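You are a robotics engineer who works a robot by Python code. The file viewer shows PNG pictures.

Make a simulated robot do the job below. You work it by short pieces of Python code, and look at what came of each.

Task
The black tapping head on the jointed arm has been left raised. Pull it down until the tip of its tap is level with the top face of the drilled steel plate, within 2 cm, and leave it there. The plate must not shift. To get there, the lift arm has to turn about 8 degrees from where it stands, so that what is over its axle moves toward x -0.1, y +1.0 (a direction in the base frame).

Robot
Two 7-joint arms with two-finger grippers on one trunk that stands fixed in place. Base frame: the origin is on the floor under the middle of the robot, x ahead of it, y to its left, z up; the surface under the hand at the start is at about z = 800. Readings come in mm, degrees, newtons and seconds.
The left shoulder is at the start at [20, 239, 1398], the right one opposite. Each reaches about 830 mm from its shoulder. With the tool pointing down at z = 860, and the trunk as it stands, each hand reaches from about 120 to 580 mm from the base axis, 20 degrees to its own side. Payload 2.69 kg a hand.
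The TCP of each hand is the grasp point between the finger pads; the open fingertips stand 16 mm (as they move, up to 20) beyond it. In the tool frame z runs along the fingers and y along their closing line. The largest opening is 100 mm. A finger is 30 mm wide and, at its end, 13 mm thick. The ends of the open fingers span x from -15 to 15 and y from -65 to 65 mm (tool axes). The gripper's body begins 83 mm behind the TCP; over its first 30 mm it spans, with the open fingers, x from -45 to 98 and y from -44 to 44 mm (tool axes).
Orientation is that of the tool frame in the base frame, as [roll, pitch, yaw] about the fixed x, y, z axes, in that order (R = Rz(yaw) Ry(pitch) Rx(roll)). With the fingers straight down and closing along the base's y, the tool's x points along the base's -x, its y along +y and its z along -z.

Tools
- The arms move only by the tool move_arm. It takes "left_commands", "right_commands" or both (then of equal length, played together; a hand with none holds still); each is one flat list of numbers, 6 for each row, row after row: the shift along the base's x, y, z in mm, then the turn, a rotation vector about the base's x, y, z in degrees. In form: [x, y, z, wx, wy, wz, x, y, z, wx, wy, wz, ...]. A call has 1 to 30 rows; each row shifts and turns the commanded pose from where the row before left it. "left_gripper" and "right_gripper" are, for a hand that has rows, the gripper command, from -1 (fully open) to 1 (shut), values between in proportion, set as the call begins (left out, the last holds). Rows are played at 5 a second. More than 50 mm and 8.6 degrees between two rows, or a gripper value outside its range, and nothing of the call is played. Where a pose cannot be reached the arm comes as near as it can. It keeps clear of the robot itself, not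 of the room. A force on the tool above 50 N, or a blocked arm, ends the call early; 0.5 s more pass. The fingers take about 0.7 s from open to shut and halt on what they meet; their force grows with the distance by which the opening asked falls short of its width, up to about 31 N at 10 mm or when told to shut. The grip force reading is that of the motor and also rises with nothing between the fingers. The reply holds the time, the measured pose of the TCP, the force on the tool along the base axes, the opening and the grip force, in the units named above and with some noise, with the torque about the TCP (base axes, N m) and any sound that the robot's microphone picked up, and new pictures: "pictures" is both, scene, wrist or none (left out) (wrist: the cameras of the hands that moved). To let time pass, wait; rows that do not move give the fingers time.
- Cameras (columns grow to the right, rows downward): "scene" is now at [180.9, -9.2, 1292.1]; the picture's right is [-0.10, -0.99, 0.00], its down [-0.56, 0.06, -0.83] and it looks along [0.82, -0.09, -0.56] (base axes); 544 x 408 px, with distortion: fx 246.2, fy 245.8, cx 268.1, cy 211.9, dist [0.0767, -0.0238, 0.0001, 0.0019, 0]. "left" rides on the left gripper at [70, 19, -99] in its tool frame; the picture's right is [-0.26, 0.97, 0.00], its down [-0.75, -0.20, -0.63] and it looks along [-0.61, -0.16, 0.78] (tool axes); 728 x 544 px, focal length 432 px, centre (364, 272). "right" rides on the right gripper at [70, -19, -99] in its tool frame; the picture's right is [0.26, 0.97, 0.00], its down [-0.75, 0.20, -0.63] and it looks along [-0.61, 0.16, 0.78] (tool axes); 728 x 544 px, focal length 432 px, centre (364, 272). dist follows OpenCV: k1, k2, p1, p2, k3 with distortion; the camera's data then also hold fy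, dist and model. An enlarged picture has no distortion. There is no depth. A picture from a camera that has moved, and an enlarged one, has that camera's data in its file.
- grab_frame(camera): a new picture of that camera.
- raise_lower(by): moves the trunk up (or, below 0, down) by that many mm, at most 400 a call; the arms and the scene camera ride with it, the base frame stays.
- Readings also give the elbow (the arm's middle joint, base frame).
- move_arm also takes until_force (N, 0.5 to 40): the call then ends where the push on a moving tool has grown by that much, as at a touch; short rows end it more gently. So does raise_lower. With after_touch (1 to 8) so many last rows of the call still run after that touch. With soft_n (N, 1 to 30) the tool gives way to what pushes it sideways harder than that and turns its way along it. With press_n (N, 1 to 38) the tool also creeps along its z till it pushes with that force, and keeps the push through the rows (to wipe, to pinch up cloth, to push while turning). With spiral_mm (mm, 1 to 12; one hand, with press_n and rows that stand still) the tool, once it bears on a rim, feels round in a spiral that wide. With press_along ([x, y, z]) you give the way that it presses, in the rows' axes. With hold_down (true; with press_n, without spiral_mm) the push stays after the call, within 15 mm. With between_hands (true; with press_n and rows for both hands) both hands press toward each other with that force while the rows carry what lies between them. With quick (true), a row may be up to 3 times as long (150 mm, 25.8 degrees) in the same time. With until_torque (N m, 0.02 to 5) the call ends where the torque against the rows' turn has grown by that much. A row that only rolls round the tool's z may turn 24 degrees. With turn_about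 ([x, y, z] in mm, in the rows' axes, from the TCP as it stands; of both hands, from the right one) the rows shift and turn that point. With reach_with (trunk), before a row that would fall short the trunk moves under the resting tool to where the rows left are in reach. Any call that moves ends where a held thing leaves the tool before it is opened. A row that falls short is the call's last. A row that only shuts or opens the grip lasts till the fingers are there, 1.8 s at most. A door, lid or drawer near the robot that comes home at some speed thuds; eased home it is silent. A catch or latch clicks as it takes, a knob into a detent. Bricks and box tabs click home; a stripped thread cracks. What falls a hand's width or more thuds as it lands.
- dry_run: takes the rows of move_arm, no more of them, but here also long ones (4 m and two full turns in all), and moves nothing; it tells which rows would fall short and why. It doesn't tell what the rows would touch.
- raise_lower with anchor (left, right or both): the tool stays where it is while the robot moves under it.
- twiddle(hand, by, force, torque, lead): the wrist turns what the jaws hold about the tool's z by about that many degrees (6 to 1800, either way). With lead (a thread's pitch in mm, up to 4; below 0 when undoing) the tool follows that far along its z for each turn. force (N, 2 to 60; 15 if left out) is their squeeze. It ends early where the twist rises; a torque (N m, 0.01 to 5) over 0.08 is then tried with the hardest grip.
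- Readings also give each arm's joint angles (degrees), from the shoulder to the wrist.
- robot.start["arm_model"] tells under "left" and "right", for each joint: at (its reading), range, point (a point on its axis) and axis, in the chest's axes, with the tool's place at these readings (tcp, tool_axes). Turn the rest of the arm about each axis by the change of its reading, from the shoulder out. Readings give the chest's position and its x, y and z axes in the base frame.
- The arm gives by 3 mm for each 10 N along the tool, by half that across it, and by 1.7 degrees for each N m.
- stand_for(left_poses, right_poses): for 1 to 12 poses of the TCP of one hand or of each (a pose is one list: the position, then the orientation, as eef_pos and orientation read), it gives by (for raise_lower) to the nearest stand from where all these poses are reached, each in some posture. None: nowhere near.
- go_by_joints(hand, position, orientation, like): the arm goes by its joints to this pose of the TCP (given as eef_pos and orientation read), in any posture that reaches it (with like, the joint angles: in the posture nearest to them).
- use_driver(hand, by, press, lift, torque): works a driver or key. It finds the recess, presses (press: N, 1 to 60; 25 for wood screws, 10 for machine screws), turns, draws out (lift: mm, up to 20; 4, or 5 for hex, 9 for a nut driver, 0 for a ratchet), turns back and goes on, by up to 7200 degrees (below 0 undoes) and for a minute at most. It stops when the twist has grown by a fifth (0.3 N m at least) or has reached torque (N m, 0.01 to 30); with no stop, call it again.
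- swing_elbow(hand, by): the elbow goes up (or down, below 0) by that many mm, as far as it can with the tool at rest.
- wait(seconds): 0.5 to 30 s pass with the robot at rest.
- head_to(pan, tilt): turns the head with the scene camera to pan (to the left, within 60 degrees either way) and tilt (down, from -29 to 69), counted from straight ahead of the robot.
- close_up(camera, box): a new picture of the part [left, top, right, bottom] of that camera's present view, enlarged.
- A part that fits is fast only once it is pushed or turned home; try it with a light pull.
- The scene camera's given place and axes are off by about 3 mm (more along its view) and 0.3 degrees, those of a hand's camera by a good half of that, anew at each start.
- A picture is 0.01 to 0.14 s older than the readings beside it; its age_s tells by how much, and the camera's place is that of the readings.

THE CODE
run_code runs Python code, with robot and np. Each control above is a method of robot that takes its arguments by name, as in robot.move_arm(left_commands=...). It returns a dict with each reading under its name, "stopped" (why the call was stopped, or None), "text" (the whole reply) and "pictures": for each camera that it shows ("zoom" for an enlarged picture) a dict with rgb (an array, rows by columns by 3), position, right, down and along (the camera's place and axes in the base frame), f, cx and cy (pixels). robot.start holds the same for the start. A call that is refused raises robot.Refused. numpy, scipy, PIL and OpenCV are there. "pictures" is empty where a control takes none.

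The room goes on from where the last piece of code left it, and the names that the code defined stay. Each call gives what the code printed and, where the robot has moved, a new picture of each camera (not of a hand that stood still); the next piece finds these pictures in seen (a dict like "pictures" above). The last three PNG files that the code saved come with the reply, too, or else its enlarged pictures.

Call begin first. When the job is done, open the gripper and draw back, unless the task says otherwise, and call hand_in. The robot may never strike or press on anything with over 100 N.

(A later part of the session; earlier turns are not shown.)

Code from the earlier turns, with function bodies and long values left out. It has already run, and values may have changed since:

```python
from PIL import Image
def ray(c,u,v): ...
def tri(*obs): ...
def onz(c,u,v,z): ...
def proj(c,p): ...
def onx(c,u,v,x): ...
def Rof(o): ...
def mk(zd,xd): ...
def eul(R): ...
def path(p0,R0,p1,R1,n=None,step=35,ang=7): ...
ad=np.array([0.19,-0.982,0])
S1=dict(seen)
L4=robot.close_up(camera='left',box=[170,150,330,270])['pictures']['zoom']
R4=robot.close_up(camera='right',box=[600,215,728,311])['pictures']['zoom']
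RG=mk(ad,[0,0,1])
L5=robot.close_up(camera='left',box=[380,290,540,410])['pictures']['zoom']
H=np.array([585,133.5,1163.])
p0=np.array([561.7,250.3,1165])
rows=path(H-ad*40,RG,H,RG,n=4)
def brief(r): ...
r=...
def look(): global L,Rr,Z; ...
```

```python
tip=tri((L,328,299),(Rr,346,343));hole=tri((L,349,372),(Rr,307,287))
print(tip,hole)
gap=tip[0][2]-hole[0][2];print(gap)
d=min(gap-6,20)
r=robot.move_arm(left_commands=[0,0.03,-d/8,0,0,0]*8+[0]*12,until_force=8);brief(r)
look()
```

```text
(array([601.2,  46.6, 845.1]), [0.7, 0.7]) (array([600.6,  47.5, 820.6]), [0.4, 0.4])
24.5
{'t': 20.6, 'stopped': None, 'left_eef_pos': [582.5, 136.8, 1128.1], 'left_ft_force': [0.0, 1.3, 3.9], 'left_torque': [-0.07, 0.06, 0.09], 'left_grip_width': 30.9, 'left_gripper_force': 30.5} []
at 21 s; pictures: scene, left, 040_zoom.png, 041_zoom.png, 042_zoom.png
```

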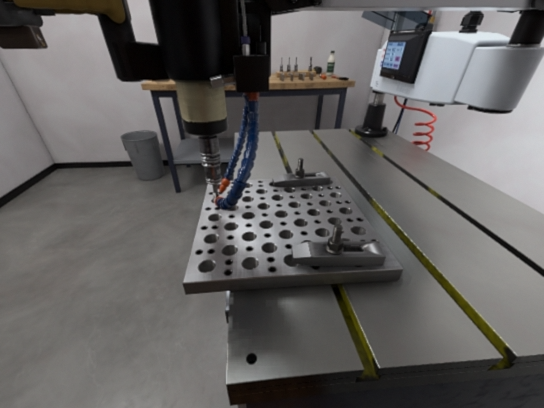

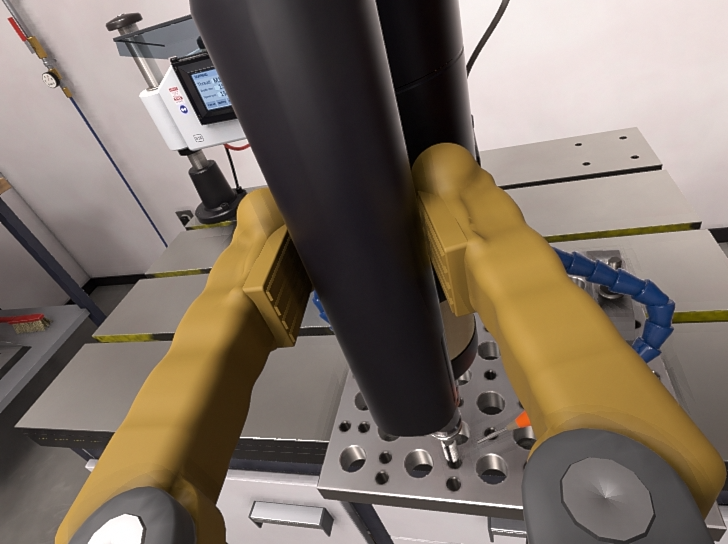

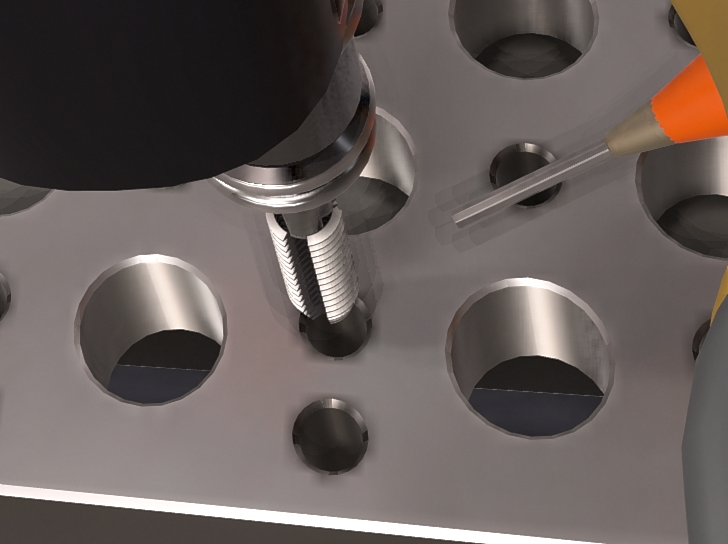

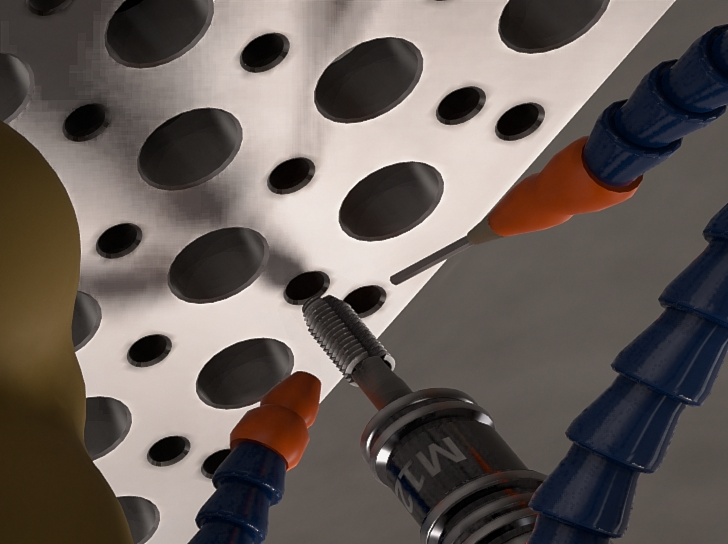

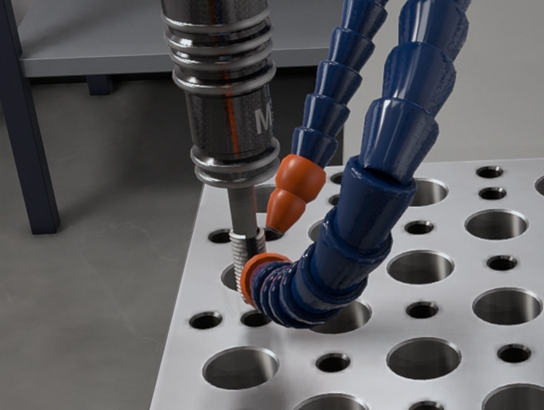

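```python
tip=tri((L,328,303),(Rr,316,305));hole=tri((L,335,323),(Rr,307,287))
print(tip,hole)
r=robot.move_arm(left_commands=[0,0,-1,0,0,0]*4+[0]*12,until_force=5);brief(r)
r=robot.wait(seconds=1);brief(r)
look()
```

```text
(array([600.5,  47.1, 827.8]), [1.5, 1.5]) (array([599.8,  47.2, 820.9]), [1.0, 1.0])
{'t': 22.0, 'stopped': None, 'left_eef_pos': [582.4, 136.2, 1124.2], 'left_ft_force': [0.1, 0.6, 4.9], 'left_torque': [-0.1, -0.01, 0.02], 'left_grip_width': 30.9, 'left_gripper_force': 29.8} []
{'t': 23.0, 'stopped': None, 'left_eef_pos': [582.5, 136.2, 1124.1], 'left_ft_force': [-0.3, 0.9, 4.9], 'left_torque': [-0.09, 0.05, 0.0], 'left_grip_width': 30.9, 'left_gripper_force': 30.0} []
at 23 s; pictures: scene, left, 046_zoom.png, 047_zoom.png, 048_zoom.png
```

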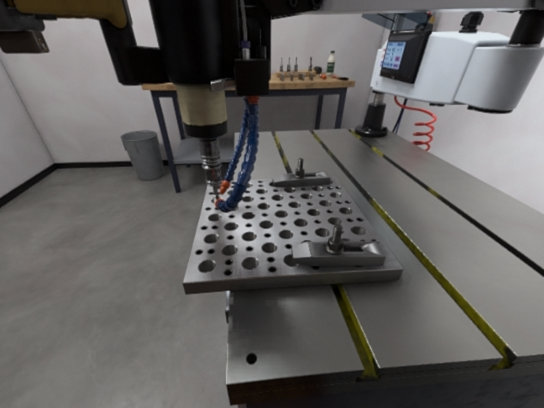

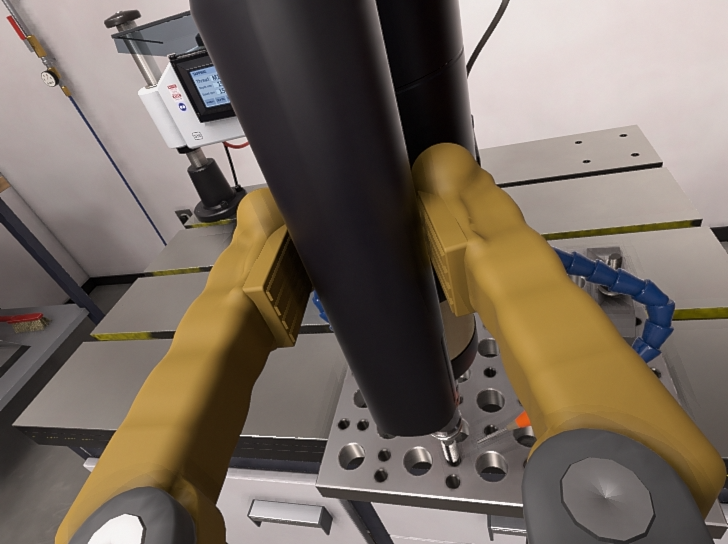

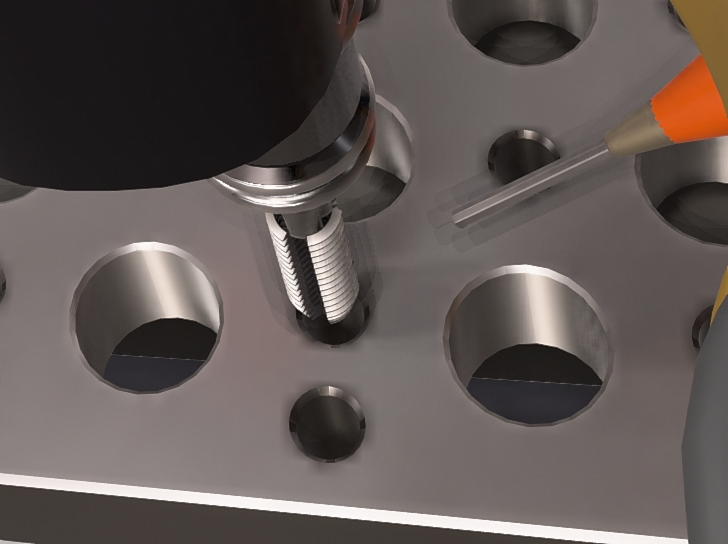

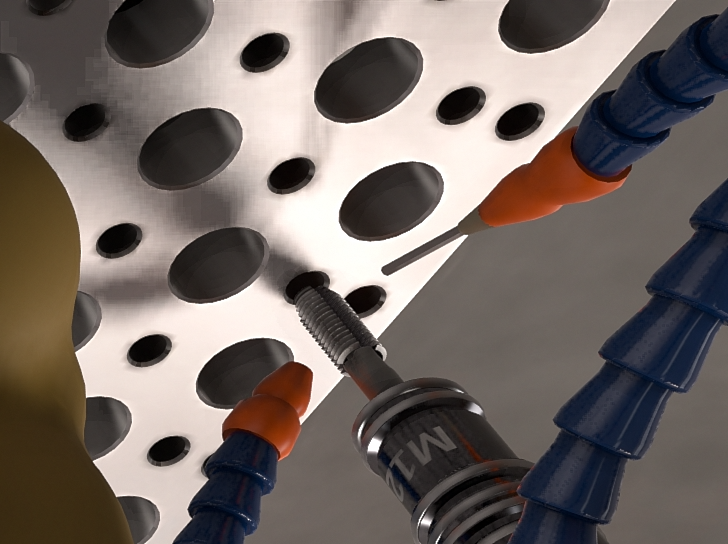

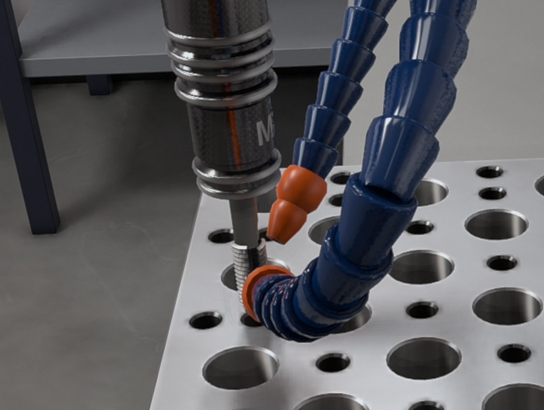

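```python
print(tri((L,328,303),(Rr,309,295)),tri((L,333,311),(Rr,307,287)))
Rbefore=Rr
r=robot.move_arm(left_commands=[0]*6*3,left_gripper=0.0);brief(r)
r=robot.move_arm(left_commands=[0]*6*3,left_gripper=-1.0);brief(r)
r=robot.wait(seconds=3);brief(r)
look()
```

```text
(array([600.7,  46.3, 824.3]), [0.7, 0.7]) (array([600. ,  46.5, 821.7]), [0.5, 0.5])
{'t': 24.4, 'stopped': None, 'left_eef_pos': [582.2, 135.9, 1124.2], 'left_ft_force': [0.5, -1.0, -0.5], 'left_torque': [0.0, 0.01, -0.01], 'left_grip_width': 50.0, 'left_gripper_force': 0.0} []
{'t': 25.6, 'stopped': None, 'left_eef_pos': [581.9, 135.8, 1124.4], 'left_ft_force': [0.8, 0.2, -0.3], 'left_torque': [-0.04, 0.01, -0.01], 'left_grip_width': 99.6, 'left_gripper_force': 0.1} []
{'t': 28.6, 'stopped': None, 'left_eef_pos': [582.0, 135.8, 1124.4], 'left_ft_force': [-0.8, -0.4, 0.5], 'left_torque': [0.0, 0.0, 0.04], 'left_grip_width': 99.6, 'left_gripper_force': 0.0} []
at 29 s; pictures: scene, left, 053_zoom.png, 054_zoom.png, 055_zoom.png
```

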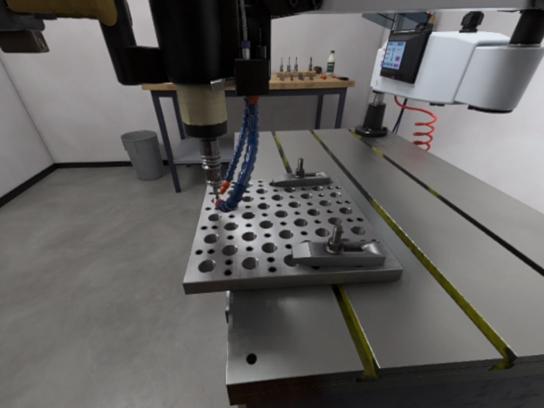

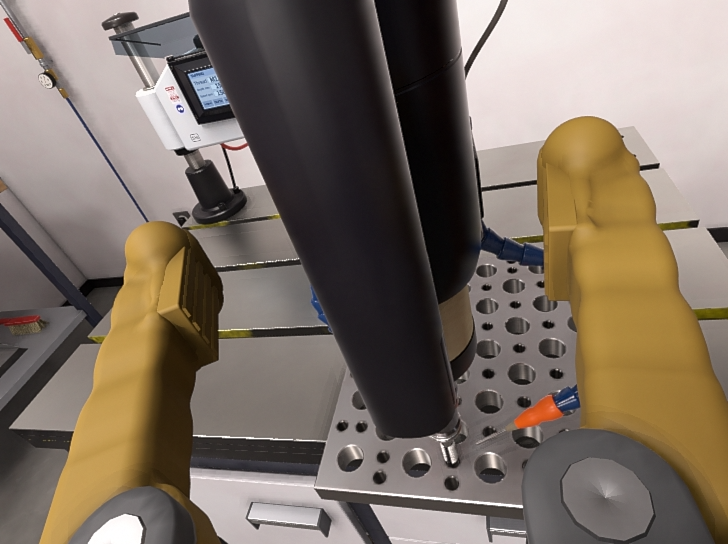

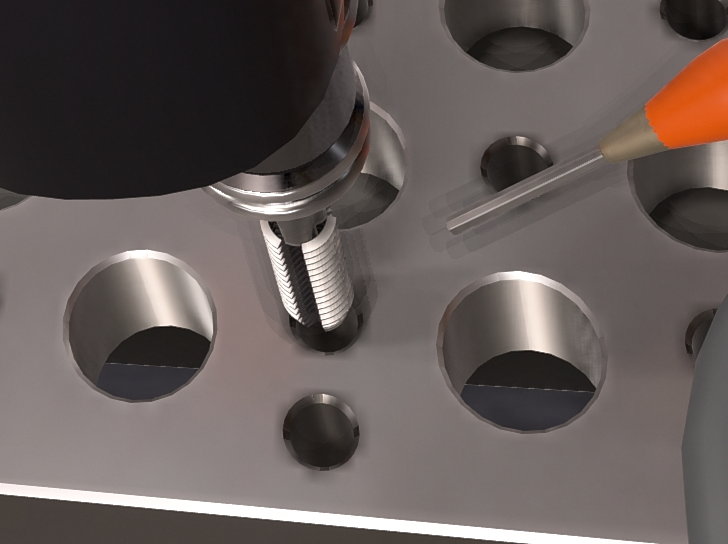

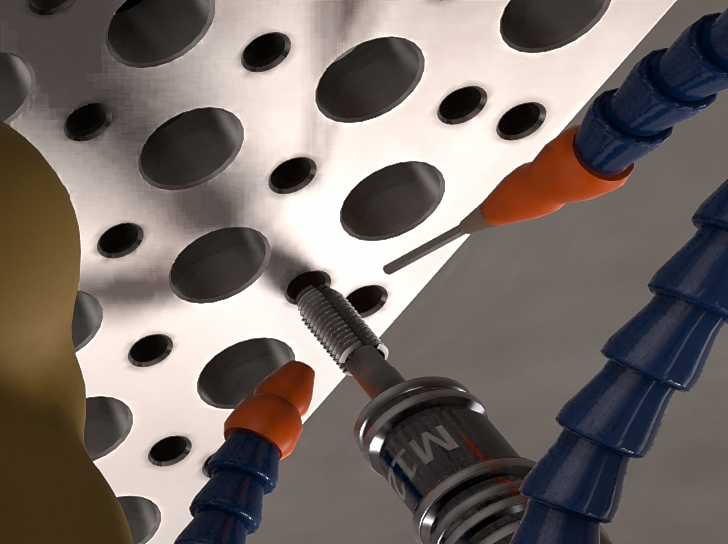

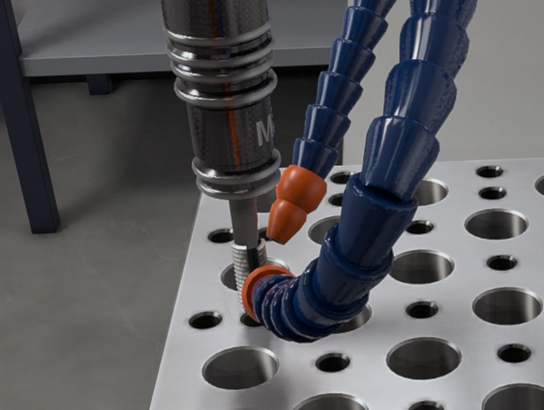

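```python
rows=[float(x) for x in (list(-ad*25)+[0,0,0])*6]
print(robot.dry_run(left_commands=rows)['text'])
r=robot.move_arm(left_commands=rows);brief(r)
r=robot.wait(seconds=10);brief(r)
c=robot.grab_frame(camera='left')['pictures']['left']
p=proj(c,[600,46,835])
L=robot.close_up(camera='left',box=[int(p[0]-70),int(p[1]-52),int(p[0]+70),int(p[1]+53)])['pictures']['zoom']
Rr=robot.close_up(camera='right',box=[580,205,708,301])['pictures']['zoom']
s=robot.grab_frame(camera='scene')['pictures']['scene']
Image.fromarray(L['rgb']).save('a.png');Image.fromarray(Rr['rgb']).save('b.png')
Image.fromarray(np.hstack([S1['scene']['rgb'],s['rgb']])).save('c.png')
```

```text
every row is in reach
{'t': 31.3, 'stopped': None, 'left_eef_pos': [555.4, 285.7, 1120.9], 'left_ft_force': [-0.2, 0.3, 0.0], 'left_torque': [-0.01, 0.01, 0.0], 'left_grip_width': 99.6, 'left_gripper_force': 0.0} []
{'t': 41.3, 'stopped': None, 'left_eef_pos': [555.4, 285.8, 1121.0], 'left_ft_force': [-0.1, -0.5, -0.3], 'left_torque': [0.01, 0.02, 0.0], 'left_grip_width': 99.6, 'left_gripper_force': 0.1} []
at 41 s; pictures: scene, left, a.png, b.png, c.png
```

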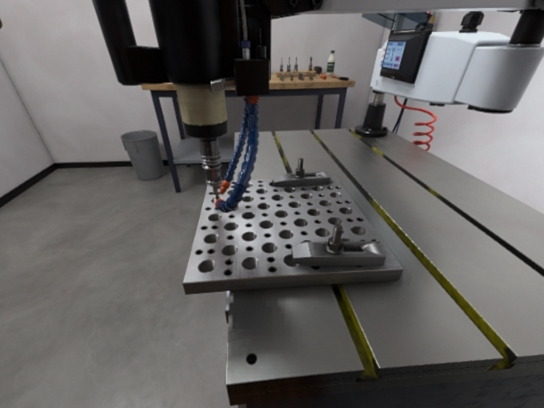

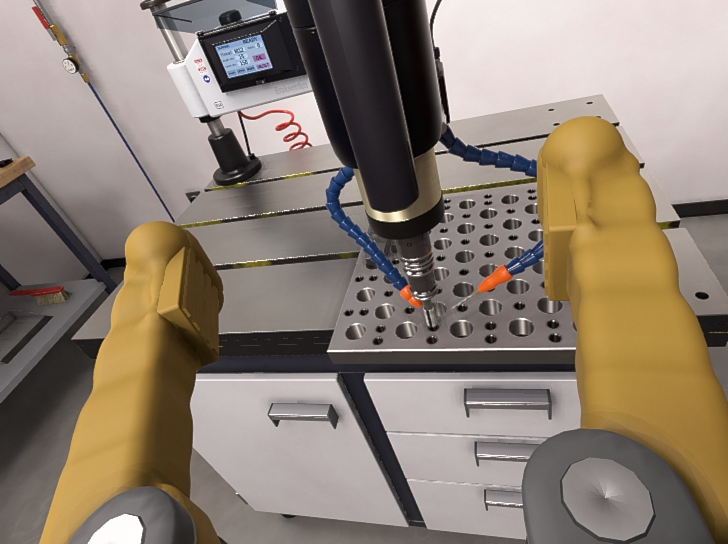

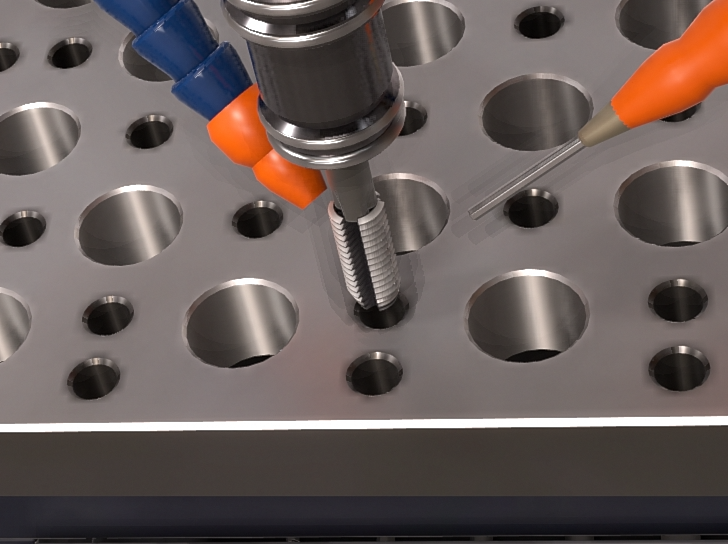

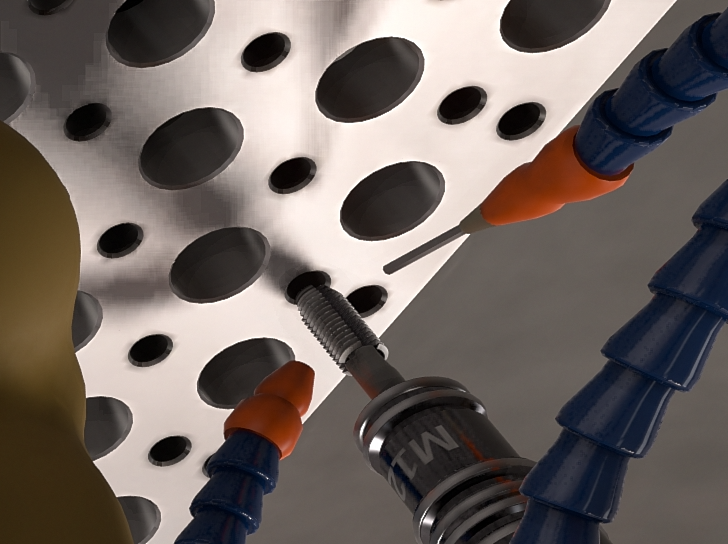

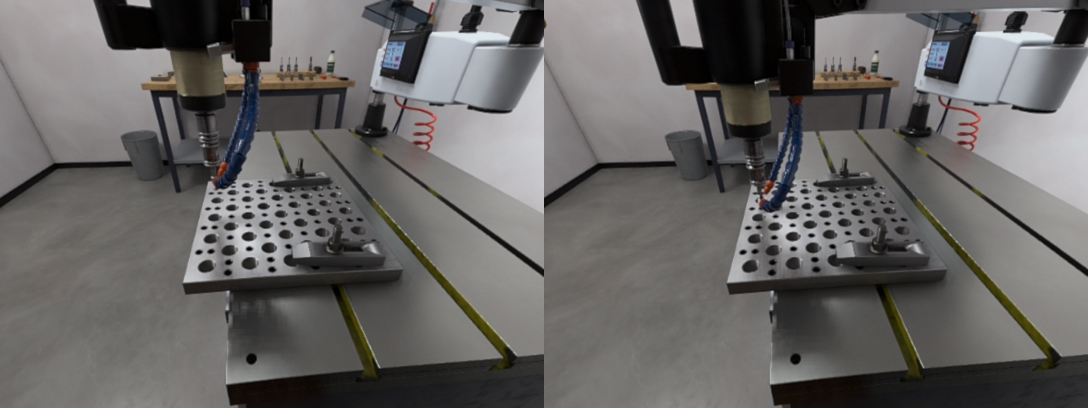

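Request:
hand_in()

```text
Handed in.
```

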